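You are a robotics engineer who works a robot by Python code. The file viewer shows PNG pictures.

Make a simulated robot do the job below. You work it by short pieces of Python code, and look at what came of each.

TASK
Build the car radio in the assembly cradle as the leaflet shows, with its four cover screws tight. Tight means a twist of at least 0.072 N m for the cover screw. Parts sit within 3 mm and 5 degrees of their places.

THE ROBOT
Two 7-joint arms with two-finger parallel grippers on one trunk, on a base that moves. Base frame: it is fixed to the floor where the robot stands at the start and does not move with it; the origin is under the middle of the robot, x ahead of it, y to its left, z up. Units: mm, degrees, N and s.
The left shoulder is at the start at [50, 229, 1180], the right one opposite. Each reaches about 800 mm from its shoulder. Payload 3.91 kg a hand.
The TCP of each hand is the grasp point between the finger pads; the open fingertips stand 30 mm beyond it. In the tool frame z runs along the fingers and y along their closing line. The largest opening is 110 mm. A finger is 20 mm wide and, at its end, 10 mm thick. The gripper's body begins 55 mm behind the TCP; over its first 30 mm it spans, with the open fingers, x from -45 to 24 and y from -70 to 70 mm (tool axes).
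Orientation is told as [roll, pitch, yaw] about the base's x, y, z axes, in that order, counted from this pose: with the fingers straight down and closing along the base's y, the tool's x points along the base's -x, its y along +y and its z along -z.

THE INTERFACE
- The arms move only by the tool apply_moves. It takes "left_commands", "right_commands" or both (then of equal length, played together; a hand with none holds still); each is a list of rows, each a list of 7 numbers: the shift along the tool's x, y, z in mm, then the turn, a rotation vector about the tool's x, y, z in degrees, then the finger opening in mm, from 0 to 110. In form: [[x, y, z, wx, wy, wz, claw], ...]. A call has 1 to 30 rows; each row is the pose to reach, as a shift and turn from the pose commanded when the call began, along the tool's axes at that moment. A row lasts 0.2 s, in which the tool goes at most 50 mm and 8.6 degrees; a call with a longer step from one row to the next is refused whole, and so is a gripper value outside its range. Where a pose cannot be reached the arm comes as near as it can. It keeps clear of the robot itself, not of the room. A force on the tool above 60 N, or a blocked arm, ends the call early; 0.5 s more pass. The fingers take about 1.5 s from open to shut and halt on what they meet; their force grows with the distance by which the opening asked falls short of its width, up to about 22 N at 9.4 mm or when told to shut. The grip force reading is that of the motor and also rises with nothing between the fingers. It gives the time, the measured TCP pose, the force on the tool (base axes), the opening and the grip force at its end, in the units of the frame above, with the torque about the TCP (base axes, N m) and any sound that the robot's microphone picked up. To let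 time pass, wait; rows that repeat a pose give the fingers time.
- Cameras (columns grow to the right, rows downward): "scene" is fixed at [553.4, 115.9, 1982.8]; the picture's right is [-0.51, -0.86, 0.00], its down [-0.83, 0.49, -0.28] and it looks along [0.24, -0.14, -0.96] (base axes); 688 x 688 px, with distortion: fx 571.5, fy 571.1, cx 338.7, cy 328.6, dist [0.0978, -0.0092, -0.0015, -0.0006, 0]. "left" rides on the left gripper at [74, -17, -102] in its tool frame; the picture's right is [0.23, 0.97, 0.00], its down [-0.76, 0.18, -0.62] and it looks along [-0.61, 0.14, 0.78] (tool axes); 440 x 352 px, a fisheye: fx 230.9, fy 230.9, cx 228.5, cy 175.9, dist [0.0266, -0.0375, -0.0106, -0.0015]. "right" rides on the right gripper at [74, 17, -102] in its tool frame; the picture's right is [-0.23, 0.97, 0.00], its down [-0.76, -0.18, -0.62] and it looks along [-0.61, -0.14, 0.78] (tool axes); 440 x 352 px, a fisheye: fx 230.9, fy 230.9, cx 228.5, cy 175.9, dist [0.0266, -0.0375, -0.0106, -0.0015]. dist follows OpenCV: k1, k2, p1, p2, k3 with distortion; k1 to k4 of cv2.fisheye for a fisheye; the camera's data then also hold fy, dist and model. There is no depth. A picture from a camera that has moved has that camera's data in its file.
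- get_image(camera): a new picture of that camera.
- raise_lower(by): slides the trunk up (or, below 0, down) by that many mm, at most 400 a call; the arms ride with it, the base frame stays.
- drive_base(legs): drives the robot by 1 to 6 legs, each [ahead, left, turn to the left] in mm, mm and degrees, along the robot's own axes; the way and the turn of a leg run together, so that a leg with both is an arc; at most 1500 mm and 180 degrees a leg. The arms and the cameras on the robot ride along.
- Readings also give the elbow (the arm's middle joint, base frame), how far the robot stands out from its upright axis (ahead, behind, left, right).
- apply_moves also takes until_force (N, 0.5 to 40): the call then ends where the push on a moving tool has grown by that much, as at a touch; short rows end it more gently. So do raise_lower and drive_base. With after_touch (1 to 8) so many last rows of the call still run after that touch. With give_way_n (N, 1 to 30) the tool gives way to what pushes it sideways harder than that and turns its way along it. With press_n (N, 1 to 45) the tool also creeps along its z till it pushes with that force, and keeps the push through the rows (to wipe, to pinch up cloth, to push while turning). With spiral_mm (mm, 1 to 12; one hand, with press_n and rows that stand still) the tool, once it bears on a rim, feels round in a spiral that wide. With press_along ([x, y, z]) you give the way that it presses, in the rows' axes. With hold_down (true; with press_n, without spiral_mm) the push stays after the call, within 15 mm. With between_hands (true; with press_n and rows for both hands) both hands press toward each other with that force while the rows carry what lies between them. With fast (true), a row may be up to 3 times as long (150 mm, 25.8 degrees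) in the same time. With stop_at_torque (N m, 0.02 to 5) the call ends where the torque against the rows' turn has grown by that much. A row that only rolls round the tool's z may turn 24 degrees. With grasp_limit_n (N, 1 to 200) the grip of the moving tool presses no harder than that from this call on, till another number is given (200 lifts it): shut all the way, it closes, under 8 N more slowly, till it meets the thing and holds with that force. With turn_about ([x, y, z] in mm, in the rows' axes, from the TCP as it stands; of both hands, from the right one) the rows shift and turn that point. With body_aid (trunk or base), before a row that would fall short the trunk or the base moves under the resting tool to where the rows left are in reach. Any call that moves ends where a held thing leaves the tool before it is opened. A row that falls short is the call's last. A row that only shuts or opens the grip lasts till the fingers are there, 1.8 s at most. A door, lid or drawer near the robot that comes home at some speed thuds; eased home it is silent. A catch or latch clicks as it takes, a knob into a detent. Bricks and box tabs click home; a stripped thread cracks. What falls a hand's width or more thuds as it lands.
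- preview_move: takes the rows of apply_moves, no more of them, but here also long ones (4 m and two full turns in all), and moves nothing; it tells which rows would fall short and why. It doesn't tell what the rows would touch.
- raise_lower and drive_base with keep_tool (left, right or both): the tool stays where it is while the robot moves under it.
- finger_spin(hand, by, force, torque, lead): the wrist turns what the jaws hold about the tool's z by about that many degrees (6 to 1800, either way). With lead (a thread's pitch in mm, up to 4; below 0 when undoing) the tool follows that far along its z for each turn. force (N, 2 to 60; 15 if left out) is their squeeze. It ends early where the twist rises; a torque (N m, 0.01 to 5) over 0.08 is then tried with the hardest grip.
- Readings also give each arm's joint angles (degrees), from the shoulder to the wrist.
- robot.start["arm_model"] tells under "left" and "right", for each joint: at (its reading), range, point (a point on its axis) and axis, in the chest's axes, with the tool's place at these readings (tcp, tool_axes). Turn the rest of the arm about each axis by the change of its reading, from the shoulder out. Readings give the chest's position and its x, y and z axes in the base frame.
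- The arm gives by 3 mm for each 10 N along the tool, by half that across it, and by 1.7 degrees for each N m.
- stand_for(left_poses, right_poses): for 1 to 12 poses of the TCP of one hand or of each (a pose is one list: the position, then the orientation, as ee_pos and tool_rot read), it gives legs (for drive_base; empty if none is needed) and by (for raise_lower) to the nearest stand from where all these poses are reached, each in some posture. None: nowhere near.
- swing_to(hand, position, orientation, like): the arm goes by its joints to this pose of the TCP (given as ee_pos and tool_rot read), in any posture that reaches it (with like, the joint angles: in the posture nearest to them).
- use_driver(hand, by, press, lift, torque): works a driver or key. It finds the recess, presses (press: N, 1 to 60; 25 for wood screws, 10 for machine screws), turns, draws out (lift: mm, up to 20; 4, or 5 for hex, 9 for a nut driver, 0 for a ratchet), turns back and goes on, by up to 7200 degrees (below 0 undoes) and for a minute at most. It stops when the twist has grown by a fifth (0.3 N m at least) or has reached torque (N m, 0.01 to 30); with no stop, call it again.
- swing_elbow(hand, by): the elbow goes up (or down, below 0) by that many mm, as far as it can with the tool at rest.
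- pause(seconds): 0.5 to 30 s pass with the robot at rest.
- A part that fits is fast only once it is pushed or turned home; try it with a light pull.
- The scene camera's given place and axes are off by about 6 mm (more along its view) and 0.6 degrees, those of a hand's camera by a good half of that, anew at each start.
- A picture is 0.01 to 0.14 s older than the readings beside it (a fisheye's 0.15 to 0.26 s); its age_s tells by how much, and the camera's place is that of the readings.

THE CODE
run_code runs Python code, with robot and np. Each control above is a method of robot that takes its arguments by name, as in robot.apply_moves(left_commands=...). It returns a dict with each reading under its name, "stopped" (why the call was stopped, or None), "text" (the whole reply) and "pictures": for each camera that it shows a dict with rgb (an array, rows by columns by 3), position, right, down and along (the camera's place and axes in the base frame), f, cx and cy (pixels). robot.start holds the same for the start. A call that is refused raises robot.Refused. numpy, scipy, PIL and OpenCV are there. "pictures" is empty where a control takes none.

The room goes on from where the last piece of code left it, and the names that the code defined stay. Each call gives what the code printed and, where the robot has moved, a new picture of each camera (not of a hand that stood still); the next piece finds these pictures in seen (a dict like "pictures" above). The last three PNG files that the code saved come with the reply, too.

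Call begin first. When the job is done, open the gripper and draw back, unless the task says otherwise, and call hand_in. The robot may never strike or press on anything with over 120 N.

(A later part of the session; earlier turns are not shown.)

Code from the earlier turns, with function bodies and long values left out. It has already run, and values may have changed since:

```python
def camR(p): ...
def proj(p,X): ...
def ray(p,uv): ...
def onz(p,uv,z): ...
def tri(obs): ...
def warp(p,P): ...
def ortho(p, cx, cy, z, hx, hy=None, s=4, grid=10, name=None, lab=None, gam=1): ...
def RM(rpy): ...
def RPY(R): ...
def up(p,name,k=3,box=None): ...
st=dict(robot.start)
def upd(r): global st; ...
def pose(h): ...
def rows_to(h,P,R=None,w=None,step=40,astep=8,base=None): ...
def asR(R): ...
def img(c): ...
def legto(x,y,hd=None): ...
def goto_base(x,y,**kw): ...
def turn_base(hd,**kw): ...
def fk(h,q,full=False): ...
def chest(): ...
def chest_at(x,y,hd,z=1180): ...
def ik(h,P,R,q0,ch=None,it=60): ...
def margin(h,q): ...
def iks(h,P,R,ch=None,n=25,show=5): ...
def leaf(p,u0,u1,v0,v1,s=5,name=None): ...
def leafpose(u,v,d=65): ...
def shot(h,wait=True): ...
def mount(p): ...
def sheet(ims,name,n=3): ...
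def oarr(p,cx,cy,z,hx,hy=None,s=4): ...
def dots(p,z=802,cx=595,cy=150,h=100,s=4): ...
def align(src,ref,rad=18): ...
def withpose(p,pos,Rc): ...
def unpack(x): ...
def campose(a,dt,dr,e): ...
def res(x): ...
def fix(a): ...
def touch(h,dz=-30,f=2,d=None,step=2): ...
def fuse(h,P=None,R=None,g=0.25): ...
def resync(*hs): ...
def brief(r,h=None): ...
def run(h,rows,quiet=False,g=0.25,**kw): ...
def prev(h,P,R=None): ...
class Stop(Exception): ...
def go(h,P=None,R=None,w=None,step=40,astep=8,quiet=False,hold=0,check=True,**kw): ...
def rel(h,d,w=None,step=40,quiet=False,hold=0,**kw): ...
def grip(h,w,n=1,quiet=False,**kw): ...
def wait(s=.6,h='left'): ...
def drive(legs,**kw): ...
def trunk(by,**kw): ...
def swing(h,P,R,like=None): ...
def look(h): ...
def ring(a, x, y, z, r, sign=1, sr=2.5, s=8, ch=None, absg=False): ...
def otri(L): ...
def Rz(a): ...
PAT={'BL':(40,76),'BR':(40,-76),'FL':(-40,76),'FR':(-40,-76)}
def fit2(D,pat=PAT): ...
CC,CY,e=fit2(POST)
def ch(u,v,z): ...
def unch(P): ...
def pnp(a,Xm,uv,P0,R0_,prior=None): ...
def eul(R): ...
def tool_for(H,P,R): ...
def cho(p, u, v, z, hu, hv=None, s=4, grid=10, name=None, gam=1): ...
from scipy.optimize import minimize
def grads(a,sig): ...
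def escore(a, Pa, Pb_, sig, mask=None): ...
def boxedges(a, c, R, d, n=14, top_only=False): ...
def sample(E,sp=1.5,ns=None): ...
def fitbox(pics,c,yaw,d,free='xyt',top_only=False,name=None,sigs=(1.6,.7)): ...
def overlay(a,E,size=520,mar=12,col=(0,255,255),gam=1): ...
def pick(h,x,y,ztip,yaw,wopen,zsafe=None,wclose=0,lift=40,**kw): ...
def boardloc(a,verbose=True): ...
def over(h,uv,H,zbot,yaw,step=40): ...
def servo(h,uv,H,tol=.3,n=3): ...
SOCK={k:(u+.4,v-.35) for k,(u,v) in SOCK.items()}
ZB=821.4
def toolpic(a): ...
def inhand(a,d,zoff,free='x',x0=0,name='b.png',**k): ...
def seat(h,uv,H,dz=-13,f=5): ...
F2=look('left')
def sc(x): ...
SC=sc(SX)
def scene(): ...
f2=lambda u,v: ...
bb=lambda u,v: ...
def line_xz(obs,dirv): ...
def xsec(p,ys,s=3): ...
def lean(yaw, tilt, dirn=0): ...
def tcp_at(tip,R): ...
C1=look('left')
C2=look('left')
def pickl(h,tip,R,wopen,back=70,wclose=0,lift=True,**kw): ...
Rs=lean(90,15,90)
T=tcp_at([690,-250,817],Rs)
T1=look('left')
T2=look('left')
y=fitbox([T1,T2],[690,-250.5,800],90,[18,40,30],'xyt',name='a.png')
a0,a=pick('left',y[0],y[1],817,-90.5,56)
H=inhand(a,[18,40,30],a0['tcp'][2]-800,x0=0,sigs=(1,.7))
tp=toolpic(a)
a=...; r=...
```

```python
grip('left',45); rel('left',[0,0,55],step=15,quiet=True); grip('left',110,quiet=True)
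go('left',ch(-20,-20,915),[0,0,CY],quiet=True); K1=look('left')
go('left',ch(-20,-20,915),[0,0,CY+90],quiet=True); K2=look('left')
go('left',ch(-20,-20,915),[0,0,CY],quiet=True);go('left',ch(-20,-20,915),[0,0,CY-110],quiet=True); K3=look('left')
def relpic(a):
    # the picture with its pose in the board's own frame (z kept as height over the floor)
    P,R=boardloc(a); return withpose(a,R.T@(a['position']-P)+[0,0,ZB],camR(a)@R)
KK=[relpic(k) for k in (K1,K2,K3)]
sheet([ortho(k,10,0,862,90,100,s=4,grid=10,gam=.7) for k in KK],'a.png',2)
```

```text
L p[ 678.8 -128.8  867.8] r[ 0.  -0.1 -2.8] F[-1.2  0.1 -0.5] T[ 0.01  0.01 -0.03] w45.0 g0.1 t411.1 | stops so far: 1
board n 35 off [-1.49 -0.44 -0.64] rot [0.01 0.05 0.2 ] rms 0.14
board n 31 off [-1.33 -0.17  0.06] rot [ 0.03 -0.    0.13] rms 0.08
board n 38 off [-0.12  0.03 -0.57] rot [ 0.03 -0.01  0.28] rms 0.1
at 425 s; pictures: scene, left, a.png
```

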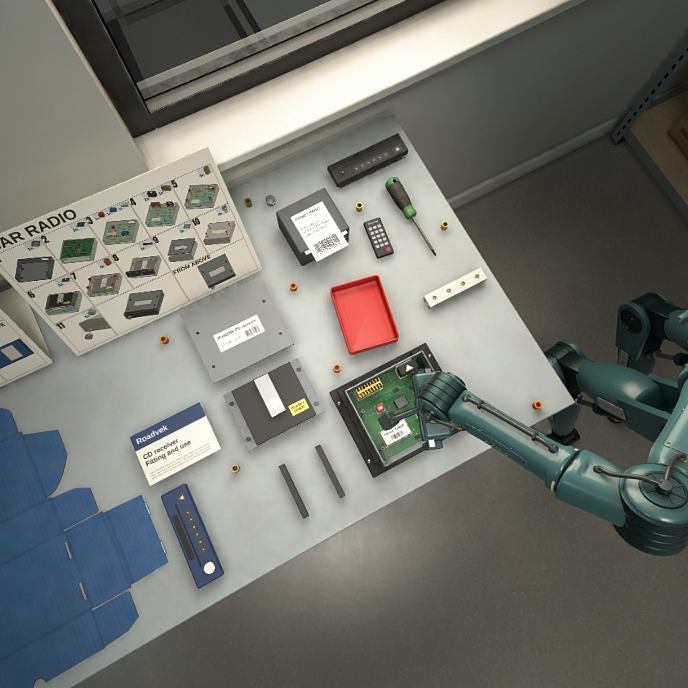

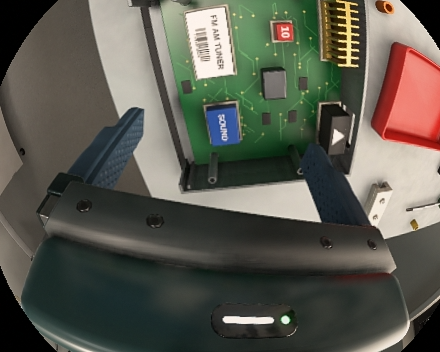

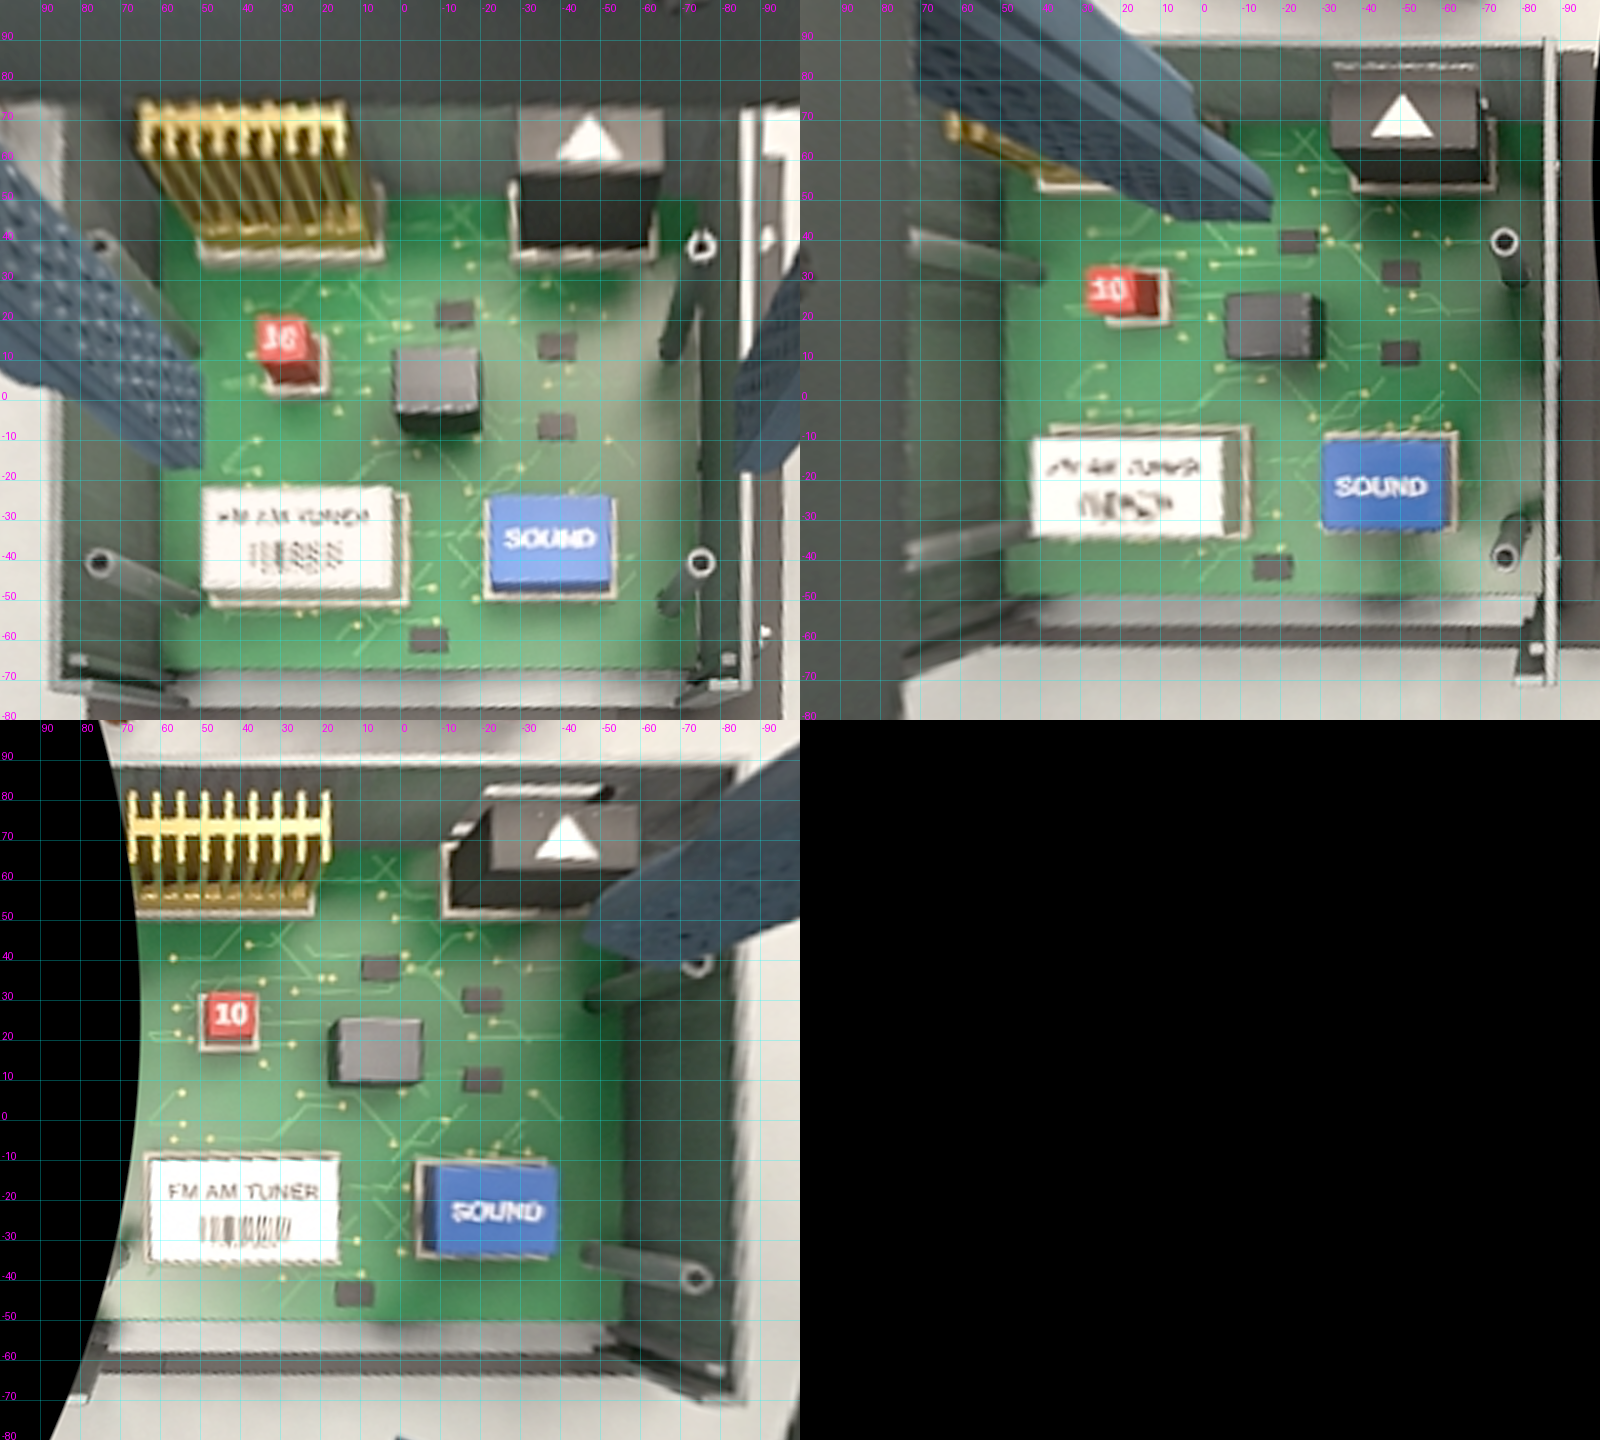

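```python
CC=CC+[-.9,.1]; CY=CY+.2
go('left',[700,-280,960],[0,0,-30],w=60,quiet=True)
goto_base(540,-715)
g=onz(SC,bb(788,434),822); print(g)
go('left',[g[0],g[1],900],[0,0,0]); T1=look('left'); print(st['left_joint angles'],st['left_elbow'])
go('left',[g[0],g[1],900],[0,0,80]); T2=look('left')
sheet([ortho(a,g[0],g[1],822,20,s=14,grid=5) for a in (T1,T2)],'a.png',2)
```

```text
base [542.2, -711.2, -0.2] L [867.6, -277.1, 959.7] R [815.8, -923.1, 972.5] 
[ 914.31 -373.33  822.  ]
L p[ 915.  -372.8  900.6] r[ 0.4 -0.2 -0.1] F[ 0.1  0.  -0.8] T[-0.01  0.    0.06] w59.8 g0.0 t430.4 | stops so far: 1
[30.8, 66.5, -28.2, 119.5, 74.2, -103.8, 39.2] [674.2, -204.6, 1025.4]
L p[ 914.9 -372.8  900.8] r[-0.2 -0.1 80. ] F[ 0.5 -0.4 -0.7] T[0.   0.01 0.03] w59.8 g0.1 t433.6 | stops so far: 1
at 434 s; pictures: scene, right, left, a.png
```

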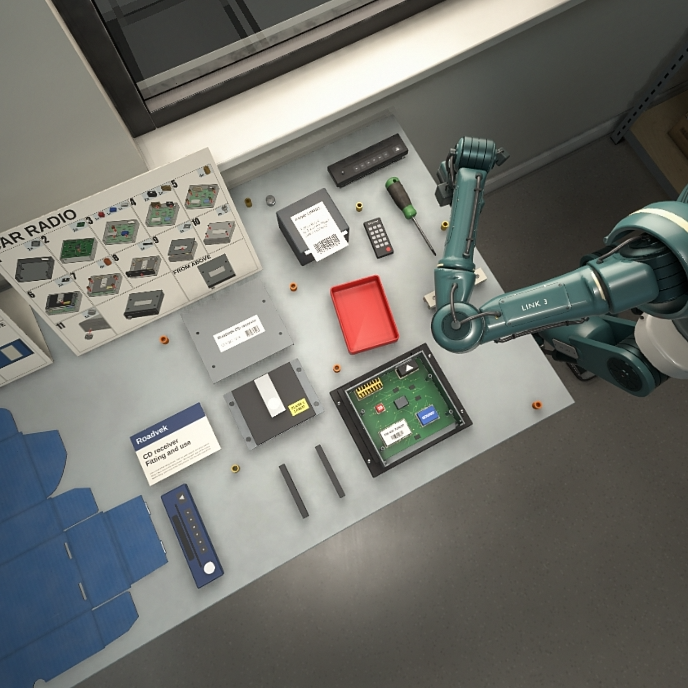

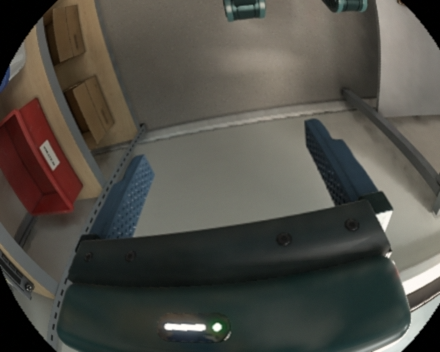

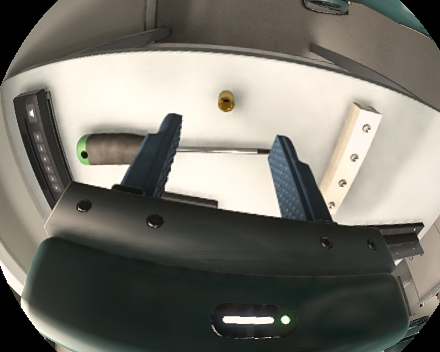

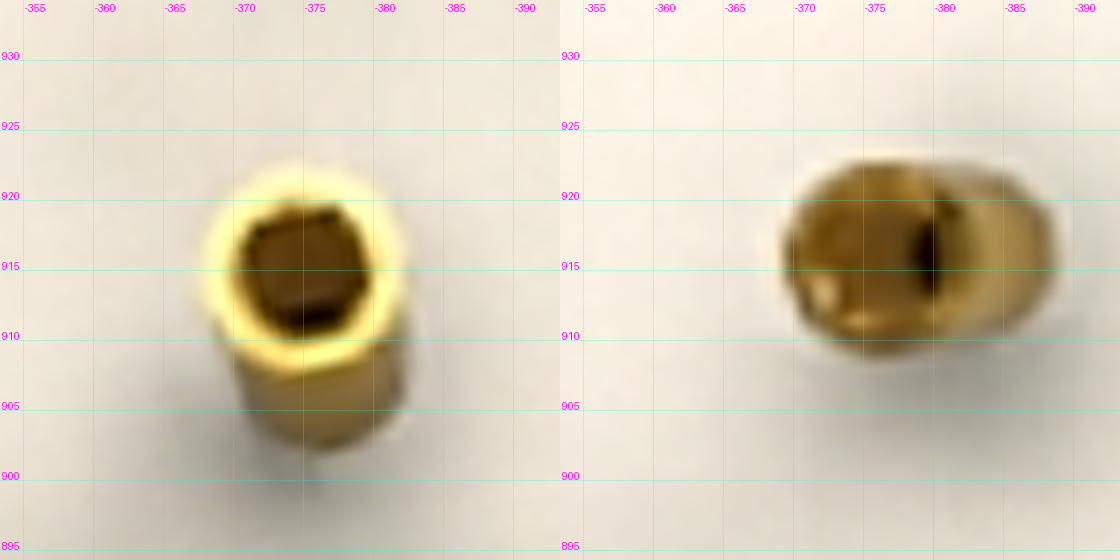

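```python
def tubeedges(a,c,ro,ri,hh,R=np.eye(3),arc=None):
    cam=R.T@(a['position']-c); ph=np.arctan2(cam[1],cam[0]); A_=[];B_=[]
    def circ(r,z,an):
        for t in an: A_.append([r*np.cos(t),r*np.sin(t),z]); B_.append([r*np.cos(t+.01),r*np.sin(t+.01),z])
    full=np.linspace(0,2*np.pi,24,endpoint=False)
    if arc is not None: full=np.array([t for t in full if abs(np.sin(t))<arc])
    circ(ro,hh,full)
    if ri: circ(ri,hh,full)
    circ(ro,0,ph+np.linspace(-1,1,12)*(1.3 if arc is None else .7))
    if arc is None:
        for s_ in(-1,1):
            t=ph+s_*1.48
            for z in np.linspace(.1,.7,4)*hh: A_.append([ro*np.cos(t),ro*np.sin(t),z]); B_.append([ro*np.cos(t),ro*np.sin(t),z+.1])
    return np.array(A_)@R.T+c,np.array(B_)@R.T+c
def fittube(pics,c,ro,ri,hh,free='xy',name=None,sigs=(1.4,.6),arc=None):
    x=np.array([*c,ro,ri,hh],float); idx=['xyzoih'.index(k) for k in free]; v=np.zeros(len(idx))
    def mk(v): y=x.copy(); y[idx]+=v; return y
    for sig in sigs:
        def f(v):
            y=mk(v); return -sum(escore(a,*tubeedges(a,y[:3],*y[3:],arc=arc),sig) for a in pics)
        v=minimize(f,v,method='Nelder-Mead',options=dict(initial_simplex=np.vstack([v,v+np.eye(len(v))*sig*.7]),xatol=.02,fatol=1e-3)).x
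    y=mk(v); print('tube',y)
    if name:
        sheet([overlay(a,[(p,p+(q-p)/np.linalg.norm(q-p)*.7) for p,q in zip(*tubeedges(a,y[:3],*y[3:],arc=arc))],size=400,mar=8) for a in pics],name,len(pics))
    return y
y=fittube([T1,T2],[915.8,-375.3,800],7,4.7,20,'xyh',name='a.png')
def picktube(h,xy,ztip,yaw,off,wopen=30):
    # off: where the tube stands along the tool's x
    R=RM([0,0,yaw]); c=np.r_[xy[:2],0]-off*R[:,0]; return pick(h,c[0],c[1],ztip,yaw,wopen)
a0,a=picktube('left',y,812.5,87,3.5)
yy=fittube([toolpic(a)],[-3.5,0,800-a0['tcp'][2]],7,4.7,20,'x',name='b.png',arc=.6)
```

```text
tube [ 915.95 -374.76  800.      7.      4.7    18.97]
L p[ 915.6 -371.5  842.7] r[-0.2 -0.2 87. ] F[ 0.1 -0.5 -0.4] T[0.02 0.   0.01] w30.0 g0.1 t437.2 | stops so far: 1
L p[ 915.7 -371.4  842.8] r[ 0.   0.3 87.1] F[-0.7  0.6  1.3] T[0.01 0.03 0.  ] w12.7 g21.8 t438.0 | stops so far: 1
L p[ 916.3 -371.   882.7] r[ 0.   0.3 87. ] F[0.5 1.3 0.3] T[-0.03 -0.02  0.  ] w12.7 g22.1 t440.1 | stops so far: 1
tube [ -4.16   0.   -42.98   7.     4.7   20.  ]
at 441 s; pictures: scene, left, a.png, b.png
```

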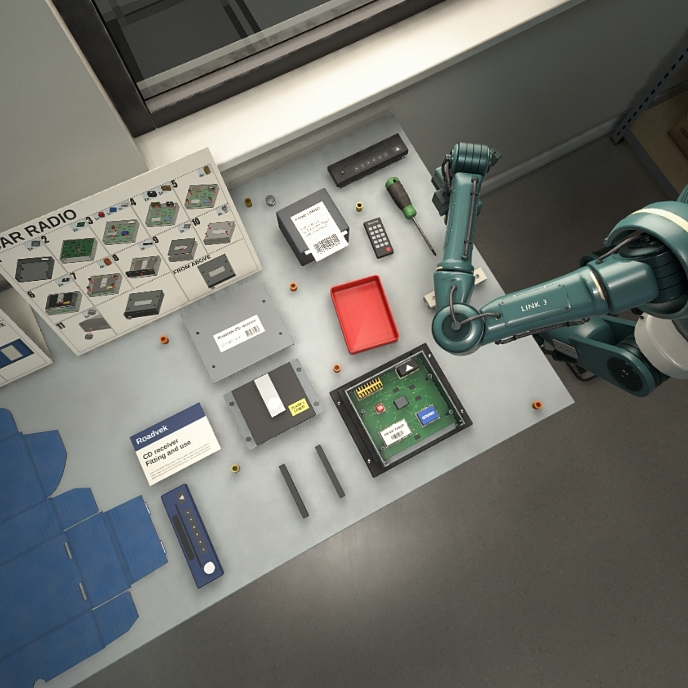

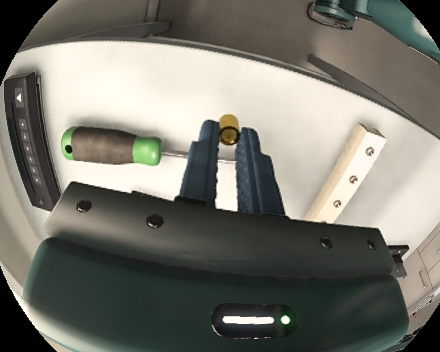

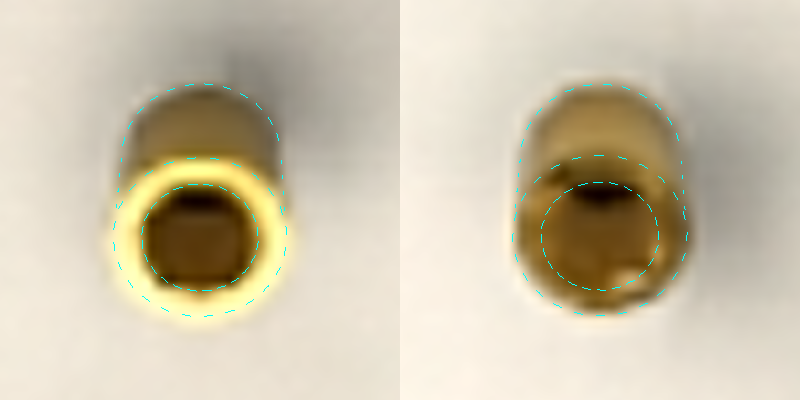

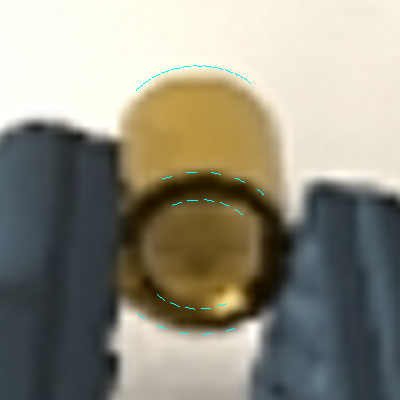

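```python
H=[3.8,0,43]
go('left',[850,-300,940],[0,0,87],quiet=True); goto_base(390,-715)
over('left',PAT['BR'],H,885,CY+90); over('left',PAT['BR'],H,865,CY+90,step=10); print(st['left_joint angles'],st['left_elbow'])
a,e=servo('left',PAT['BR'],H,tol=.45,n=3); up(a,'c.png',8,(165,70,295,180))
```

```text
base [389.8, -717.7, -0.3] L [696.1, -302.7, 942.8] R [662.2, -926.9, 973.3] 
[29.8, 117.4, -58.4, 107.2, 107.5, -60.2, 80.4] [386.1, -201.5, 1237.2]
board n 12 off [ 0.44 -0.46  0.04] rot [ 0.02 -0.04 -0.07] rms 0.17
err [ -1.74  -0.52 -42.2 ]
board n 10 off [-0.53  0.28  0.69] rot [-0.02  0.01 -0.06] rms 0.17
err [  0.37  -0.17 -42.08]
at 448 s; pictures: scene, right, left, c.png
```

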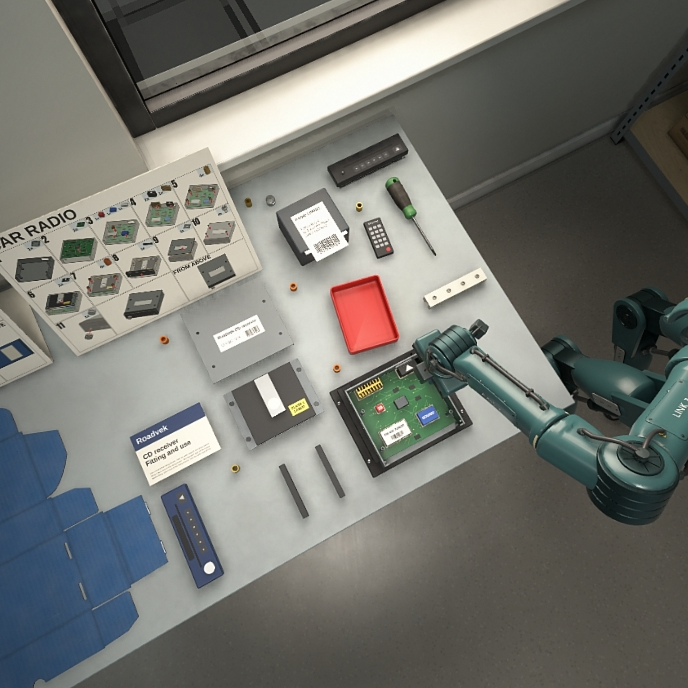

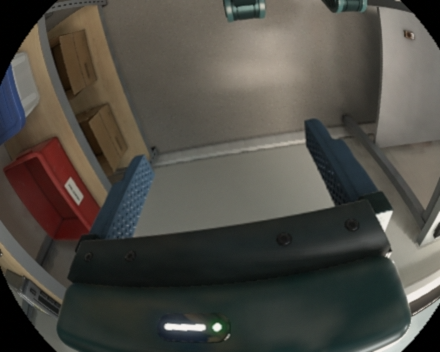

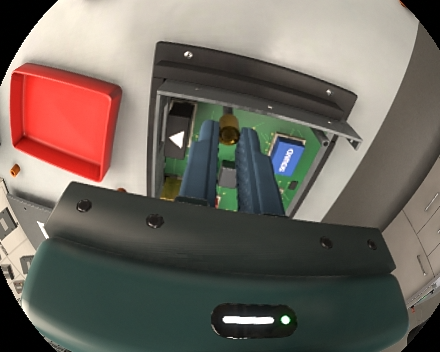

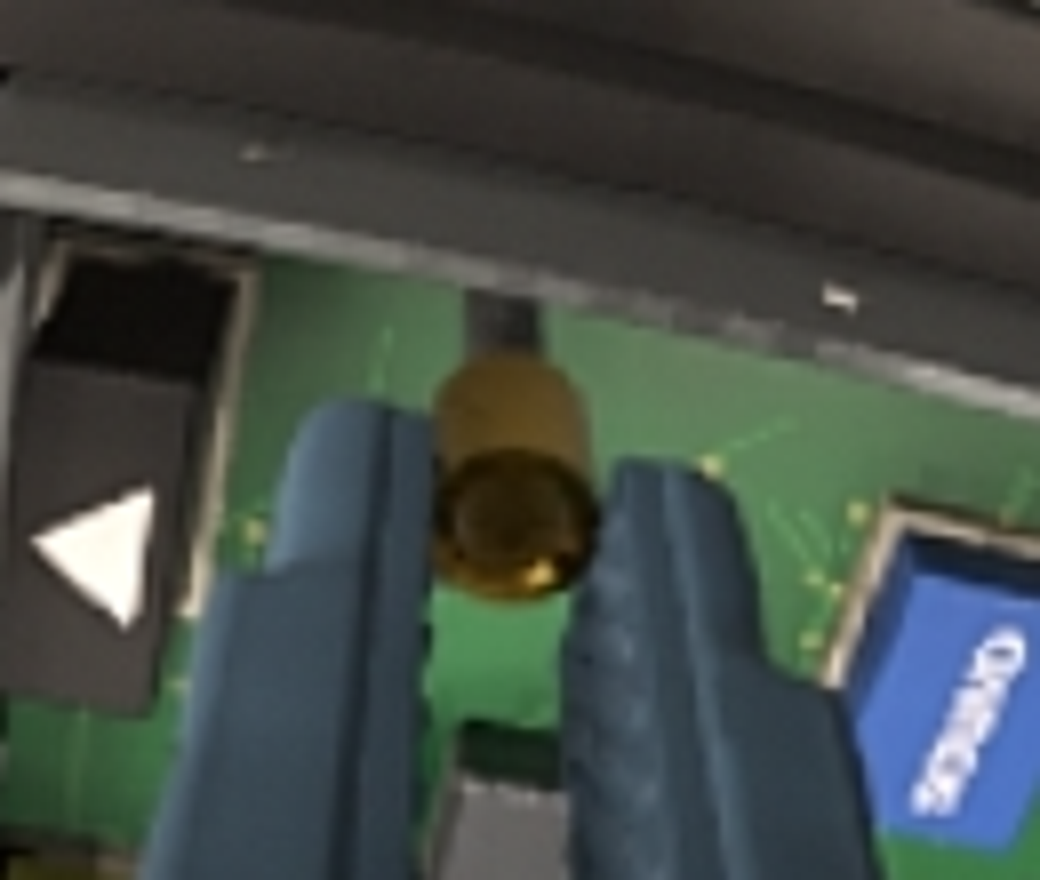

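```python
r=rel('left',[0,0,-10],step=1.5,until_force=3)
if not r['stopped']:
    r=rel('left',[0,0,-36],step=2,until_force=4)
wait(); a=look('left'); print(unch(a['tcp']+a['R']@np.array(H))); up(a,'c.png',8,(165,70,295,180))
```

```text
L p[ 641.4 -150.3  897.4] r[ 0.1 -0.1 87.4] F[-0.8  0.3 -0.1] T[ 0.02 -0.02 -0.01] w12.7 g22.0 t449.5 | stops so far: 1
L p[ 640.5 -150.8  862. ] r[ 0.1 -0.1 87.4] F[ 0.3 -0.4  0.1] T[-0.02 -0.02  0.03] w12.7 g22.2 t453.8 | stops so far: 1 / stopped in row 18 (left hand): the force on the tool changed by as much as was asked
L p[ 642.  -151.2  863.1] r[ 0.1 -0.2 87.4] F[-0.6  1.1 -0.4] T[ 0.03  0.01 -0.02] w12.7 g22.0 t454.4 | stops so far: 1
[ 40.31 -76.74 819.85]
at 455 s; pictures: scene, left, c.png
```

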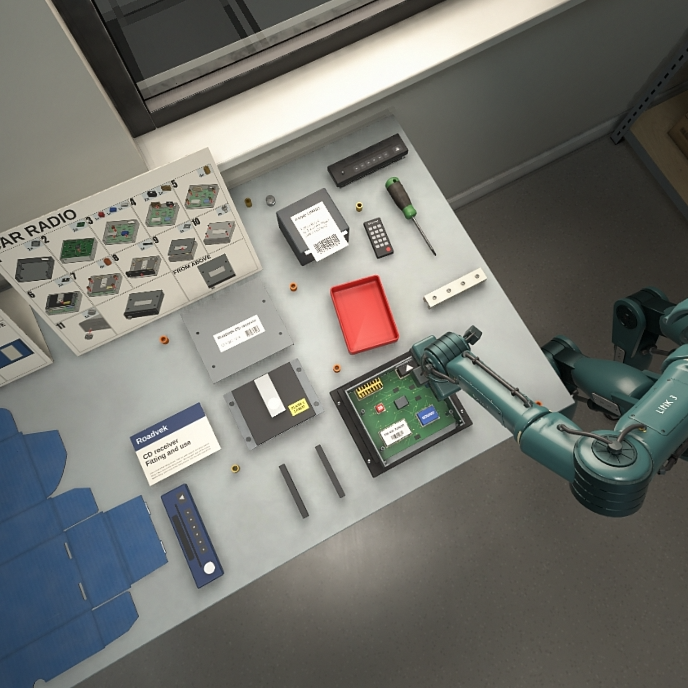

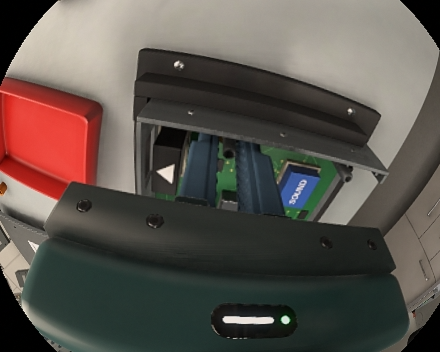

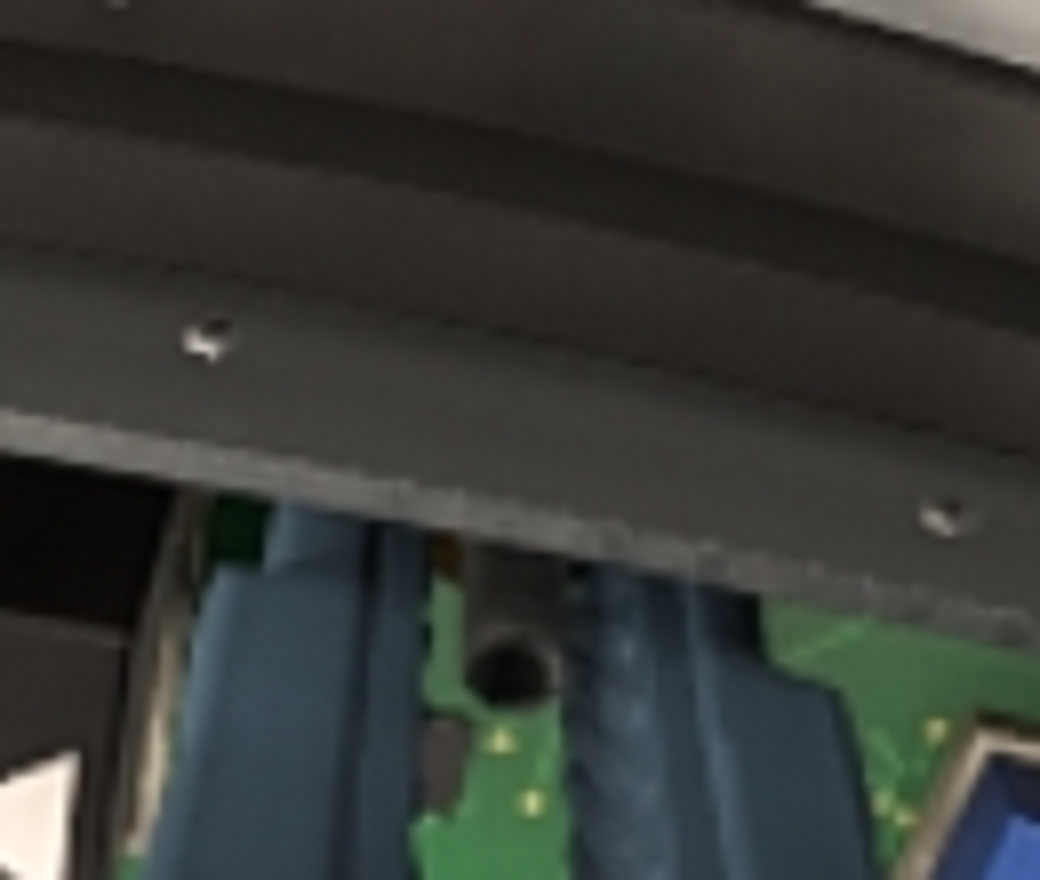

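```python
rel('left',[0,0,-5],step=1,until_force=10); wait()
grip('left',20); rel('left',[0,0,55],step=15,quiet=True); grip('left',80,quiet=True)
go('left',ch(10,-40,915),[0,0,CY],quiet=True); a=look('left'); k=relpic(a)
yy=fittube([k],[40,-76,ZB],7,0,19,'z',name='a.png')
```

```text
L p[ 642.1 -151.1  863. ] r[ 0.1 -0.2 87.4] F[-0.5  0.1  3.4] T[-0.02  0.    0.  ] w12.7 g22.0 t456.8 | stops so far: 1 / stopped in row 5 (left hand): the force on the tool changed by as much as was asked
L p[ 642.1 -151.1  863. ] r[ 0.  -0.2 87.4] F[-2.1  0.5  2.9] T[-0.01  0.02 -0.02] w12.7 g22.1 t457.4 | stops so far: 1
L p[ 641.2 -149.2  862.4] r[ 0.1 -0.2 87.4] F[-0.2 -0.2  0. ] T[ 0.01 -0.02 -0.03] w19.9 g0.0 t458.9 | stops so far: 1
board n 33 off [ 0.06  0.04 -0.21] rot [-0.05  0.04 -0.04] rms 0.14
tube [ 40.   -76.   822.06   7.     0.    19.  ]
at 465 s; pictures: scene, left, a.png
```

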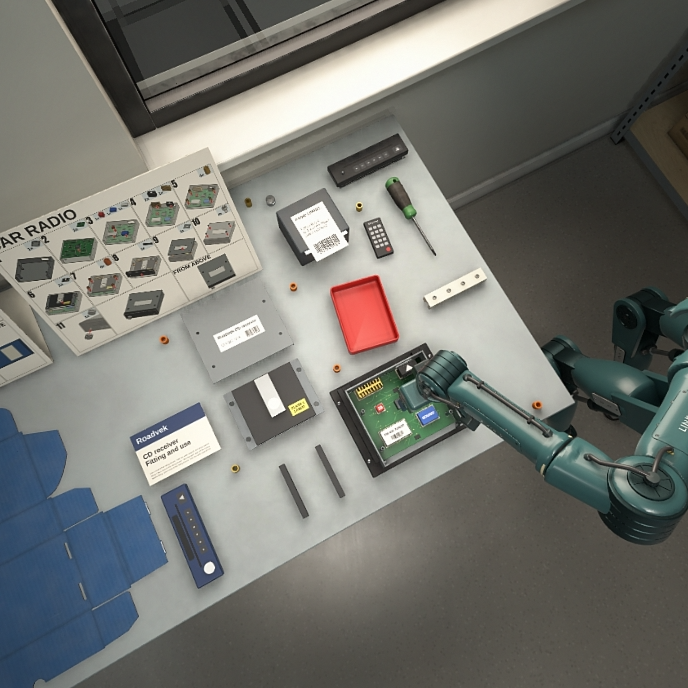

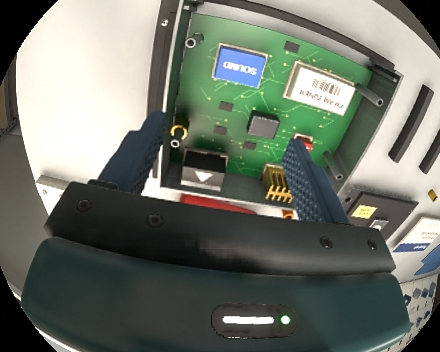

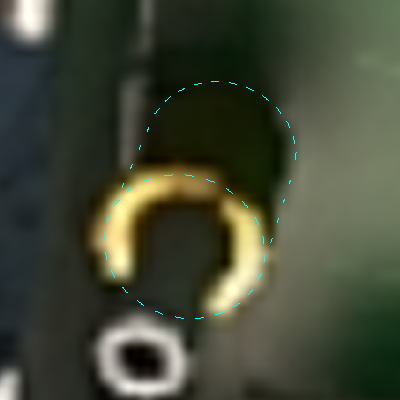

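```python
go('left',[700,-280,970],[0,0,0],w=50,quiet=True)
goto_base(640,-715)
g=[1050.5,-234.7]
go('left',[g[0],g[1],960],[0,0,0],quiet=True); go('left',[g[0],g[1],895],[0,0,0]); T1=look('left'); print(st['left_joint angles'],st['left_elbow'])
y=fittube([T1,C1,F2],[*g,800],7,4.7,19.5,'xy',name='a.png')
y1=fittube([T1],y[:3],7,4.7,19.5,'xy')
a0,a=picktube('left',y1,812.8,0,3.5)
yy=fittube([toolpic(a)],[-3.5,0,800-a0['tcp'][2]],7,4.7,19.3,'x',name='b.png',arc=.6); H=[-yy[0],0,-yy[2]]
```

```text
base [641.7, -714.8, 0.1] L [954.7, -277.8, 969.9] R [915.5, -925.9, 972.2] 
L p[1049.8 -234.1  895.5] r[0.2 0.3 0. ] F[-0.2  0.   0.5] T[0.01 0.02 0.  ] w50.2 g0.0 t470.1 | stops so far: 1
[32.8, 75.6, -29.3, 95.9, 78.2, -95.6, 12.8] [755.7, -191.2, 1061.8]
tube [1050.64 -234.23  800.      7.      4.7    19.5 ]
tube [1050.52 -234.1   800.      7.      4.7    19.5 ]
L p[1053.5 -234.8  840.9] r[-0.1 -0.2 -0.1] F[-0.2 -0.7  0.2] T[ 0.    0.01 -0.02] w30.2 g0.1 t473.6 | stops so far: 1
L p[1053.8 -234.7  842.3] r[ 0.2  0.2 -0.1] F[-0.1  0.  -0.4] T[-0.03  0.   -0.03] w12.7 g22.0 t474.4 | stops so far: 1
L p[1053.3 -234.9  884.7] r[ 0.2  0.2 -0.1] F[-0.5 -0.9 -0.4] T[-0.01  0.02 -0.04] w12.7 g21.7 t477.0 | stops so far: 1
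tube [ -2.73   0.   -42.78   7.     4.7   19.3 ]
at 478 s; pictures: scene, right, left, a.png, b.png
```

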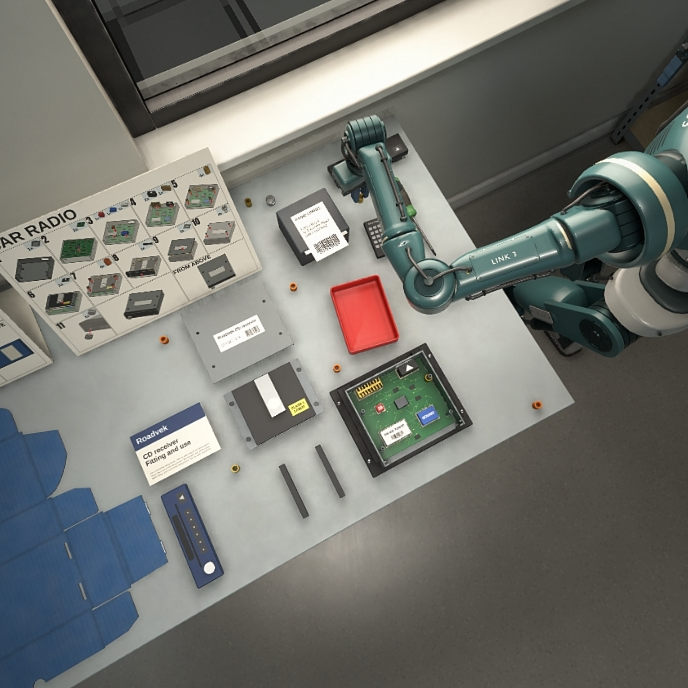

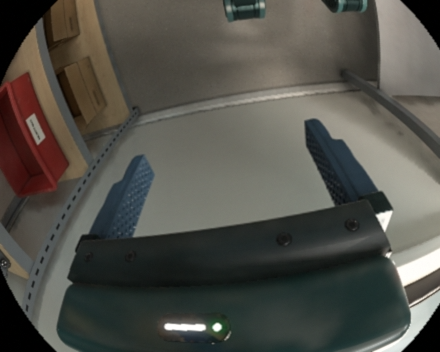

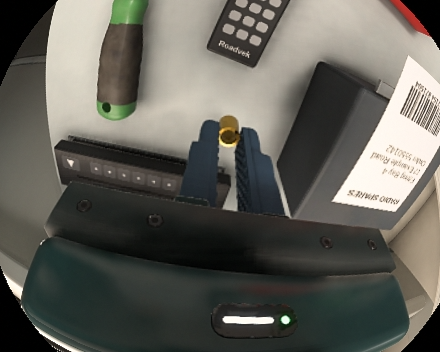

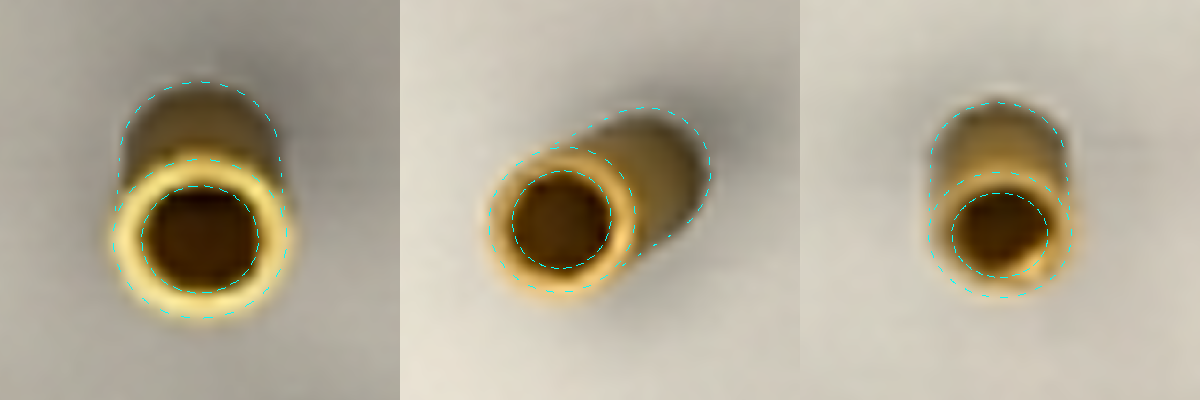

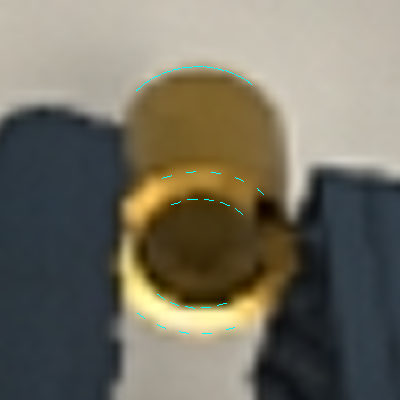

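```python
def put_spacer(k,H,yaw,zseat,loc=True):
    over('left',PAT[k],H,885,yaw); over('left',PAT[k],H,865,yaw,step=10)
    if loc: a,e=servo('left',PAT[k],H,tol=.5,n=2)
    else: a=look('left'); e=ch(*PAT[k],0)-(a['tcp']+a['R']@np.array(H)); e=e*.5; print('err',e[:2]*2)
    up(a,'c.png',8,(165,70,295,180))
    r=rel('left',[e[0]*.6,e[1]*.6,-10],step=1.5,until_force=3)
    if r['stopped']: raise Stop('on the post top')
    r=rel('left',[0,0,zseat-855-4],step=2,until_force=5)
    wait(); a=look('left'); z=(a['tcp']+a['R']@np.array(H))[2]; print('bottom at',z)
    if abs(z-zseat)>2.5: raise Stop('not at its seat')
    grip('left',20); rel('left',[0,0,60],step=15,quiet=True)
H=[2.9,0,42.8]
rel('left',[0,0,70],quiet=True); go('left',[950,-300,955],[0,0,60],quiet=True); goto_base(340,-715)
put_spacer('FR',H,CY+90,ZB)
```

```text
base [344.1, -718.4, -0.2] L [650.6, -302.2, 954.3] R [615.3, -929.3, 972.1] 
board n 24 off [ 0.19 -1.18 -0.09] rot [ 0.04  0.06 -0.19] rms 0.1
err [ -0.37  -0.85 -43.2 ]
board n 23 off [ 0.38  0.03 -0.66] rot [-0.02 -0.02 -0.19] rms 0.1
err [  0.15   0.05 -43.35]
L p[ 563.1 -148.4  897. ] r[ 0.2  0.1 87.2] F[-0.5  0.2 -0.9] T[ 0.03 -0.02 -0.01] w12.7 g22.3 t489.7 | stops so far: 1
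L p[ 561.9 -148.   862.9] r[ 0.2  0.1 87.2] F[-0.4  0.3  1.3] T[0.05 0.03 0.01] w12.7 g22.3 t494.1 | stops so far: 1 / stopped in row 19 (left hand): the force on the tool changed by as much as was asked
L p[ 562.  -148.1  862.9] r[ 0.2  0.  87.3] F[-1.7  0.5  0.6] T[0.   0.04 0.01] w12.7 g21.8 t494.7 | stops so far: 1
bottom at 820.5267813978895
L p[ 561.5 -148.   862.9] r[ 0.2  0.  87.2] F[-0.4  0.4  0.1] T[-0.03 -0.01  0.01] w19.6 g0.0 t496.5 | stops so far: 1
at 498 s; pictures: scene, right, left, c.png
```

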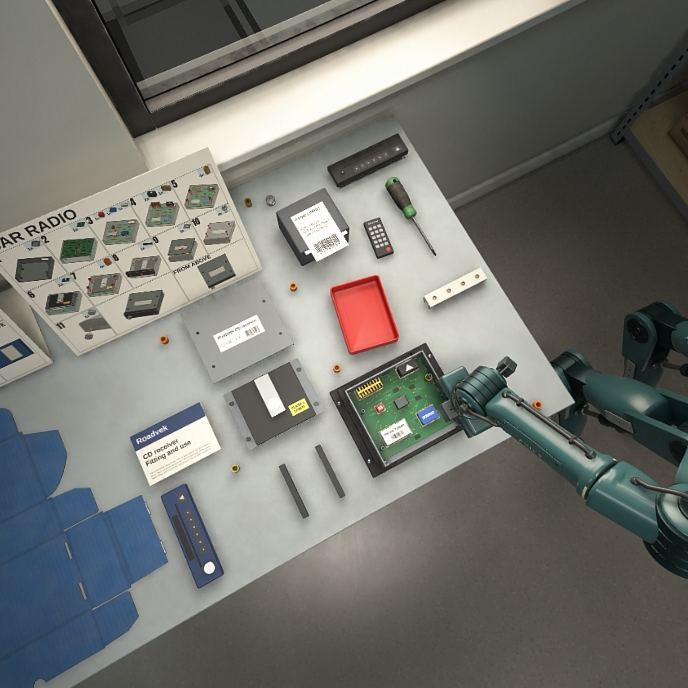

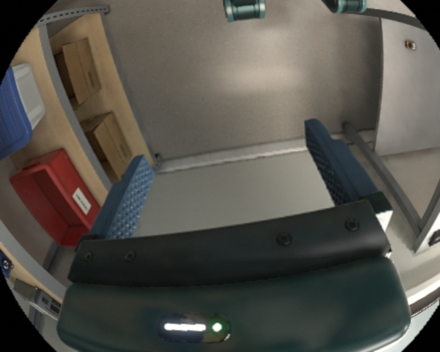

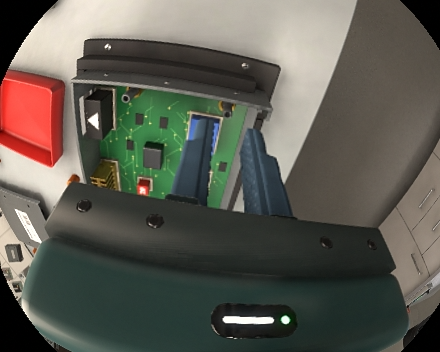

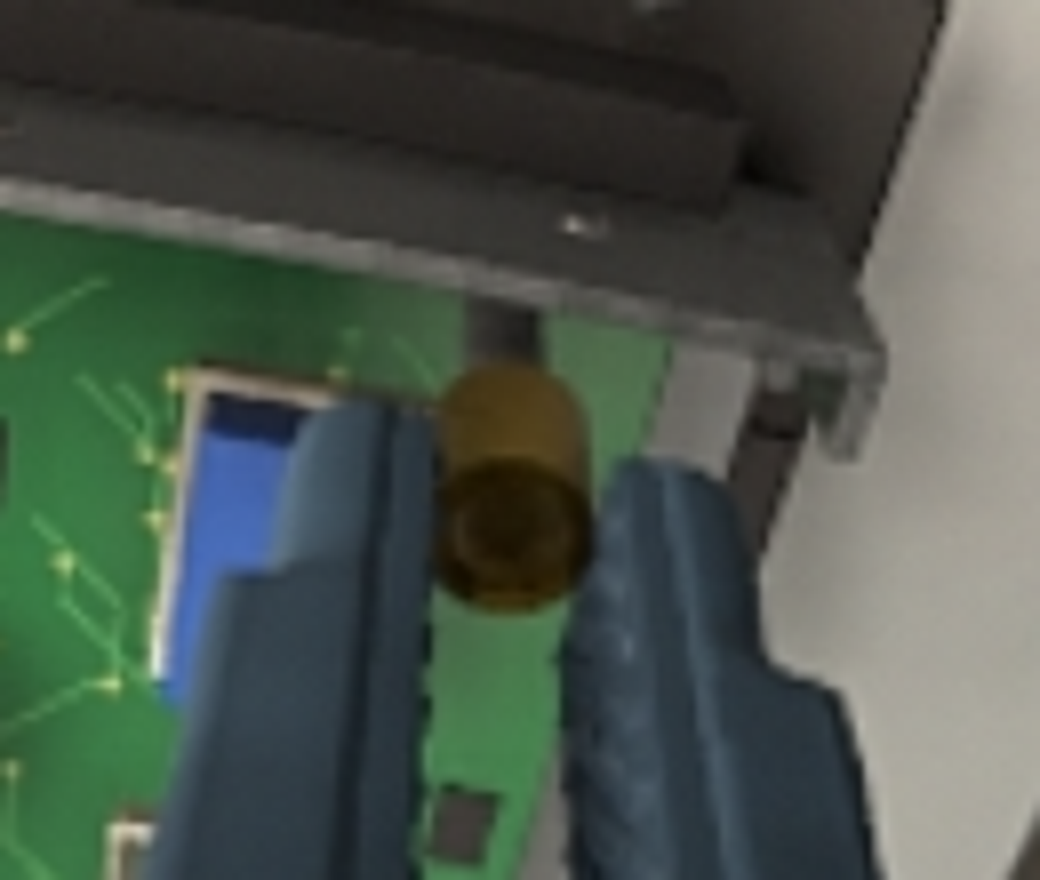

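```python
go('left',[640,-280,980],[0,0,0],w=40,quiet=True)
goto_base(680,-715); goto_base(785,-690)
Rk=lean(0,15)
go('left',[1120,-110,960],Rk,quiet=True); T=tcp_at([1164.3,-71.2,806],Rk); go('left',T-80*Rk[:,2],Rk); T1=look('left'); print(st['left_joint angles'],st['left_elbow'])
y=fittube([T1,C1,C2],[1164.3,-71.2,800],10,0,18,'xyoh',name='a.png'); up(T1,'b.png',3.5,(0,0,440,220))
```

```text
base [687.3, -715.6, -0.1] L [981.6, -278.8, 980.1] R [957.1, -928.2, 972.0] 
base [780.1, -689.9, -0.4] L [1080.7, -254.9, 979.5] R [1055.2, -902.5, 972.6] 
L p[1135.5  -71.4  913. ] r[  0.1 -15.    0. ] F[-0.5 -0.8  0.1] T[0.   0.   0.03] w39.7 g0.0 t506.4 | stops so far: 1
[39.8, 103.2, -56.1, 88.4, 104.7, -60.3, -14.3] [805.4, -157.5, 1171.4]
tube [1165.48  -69.72  800.     10.32    0.     14.95]
at 507 s; pictures: scene, right, left, a.png, b.png
```

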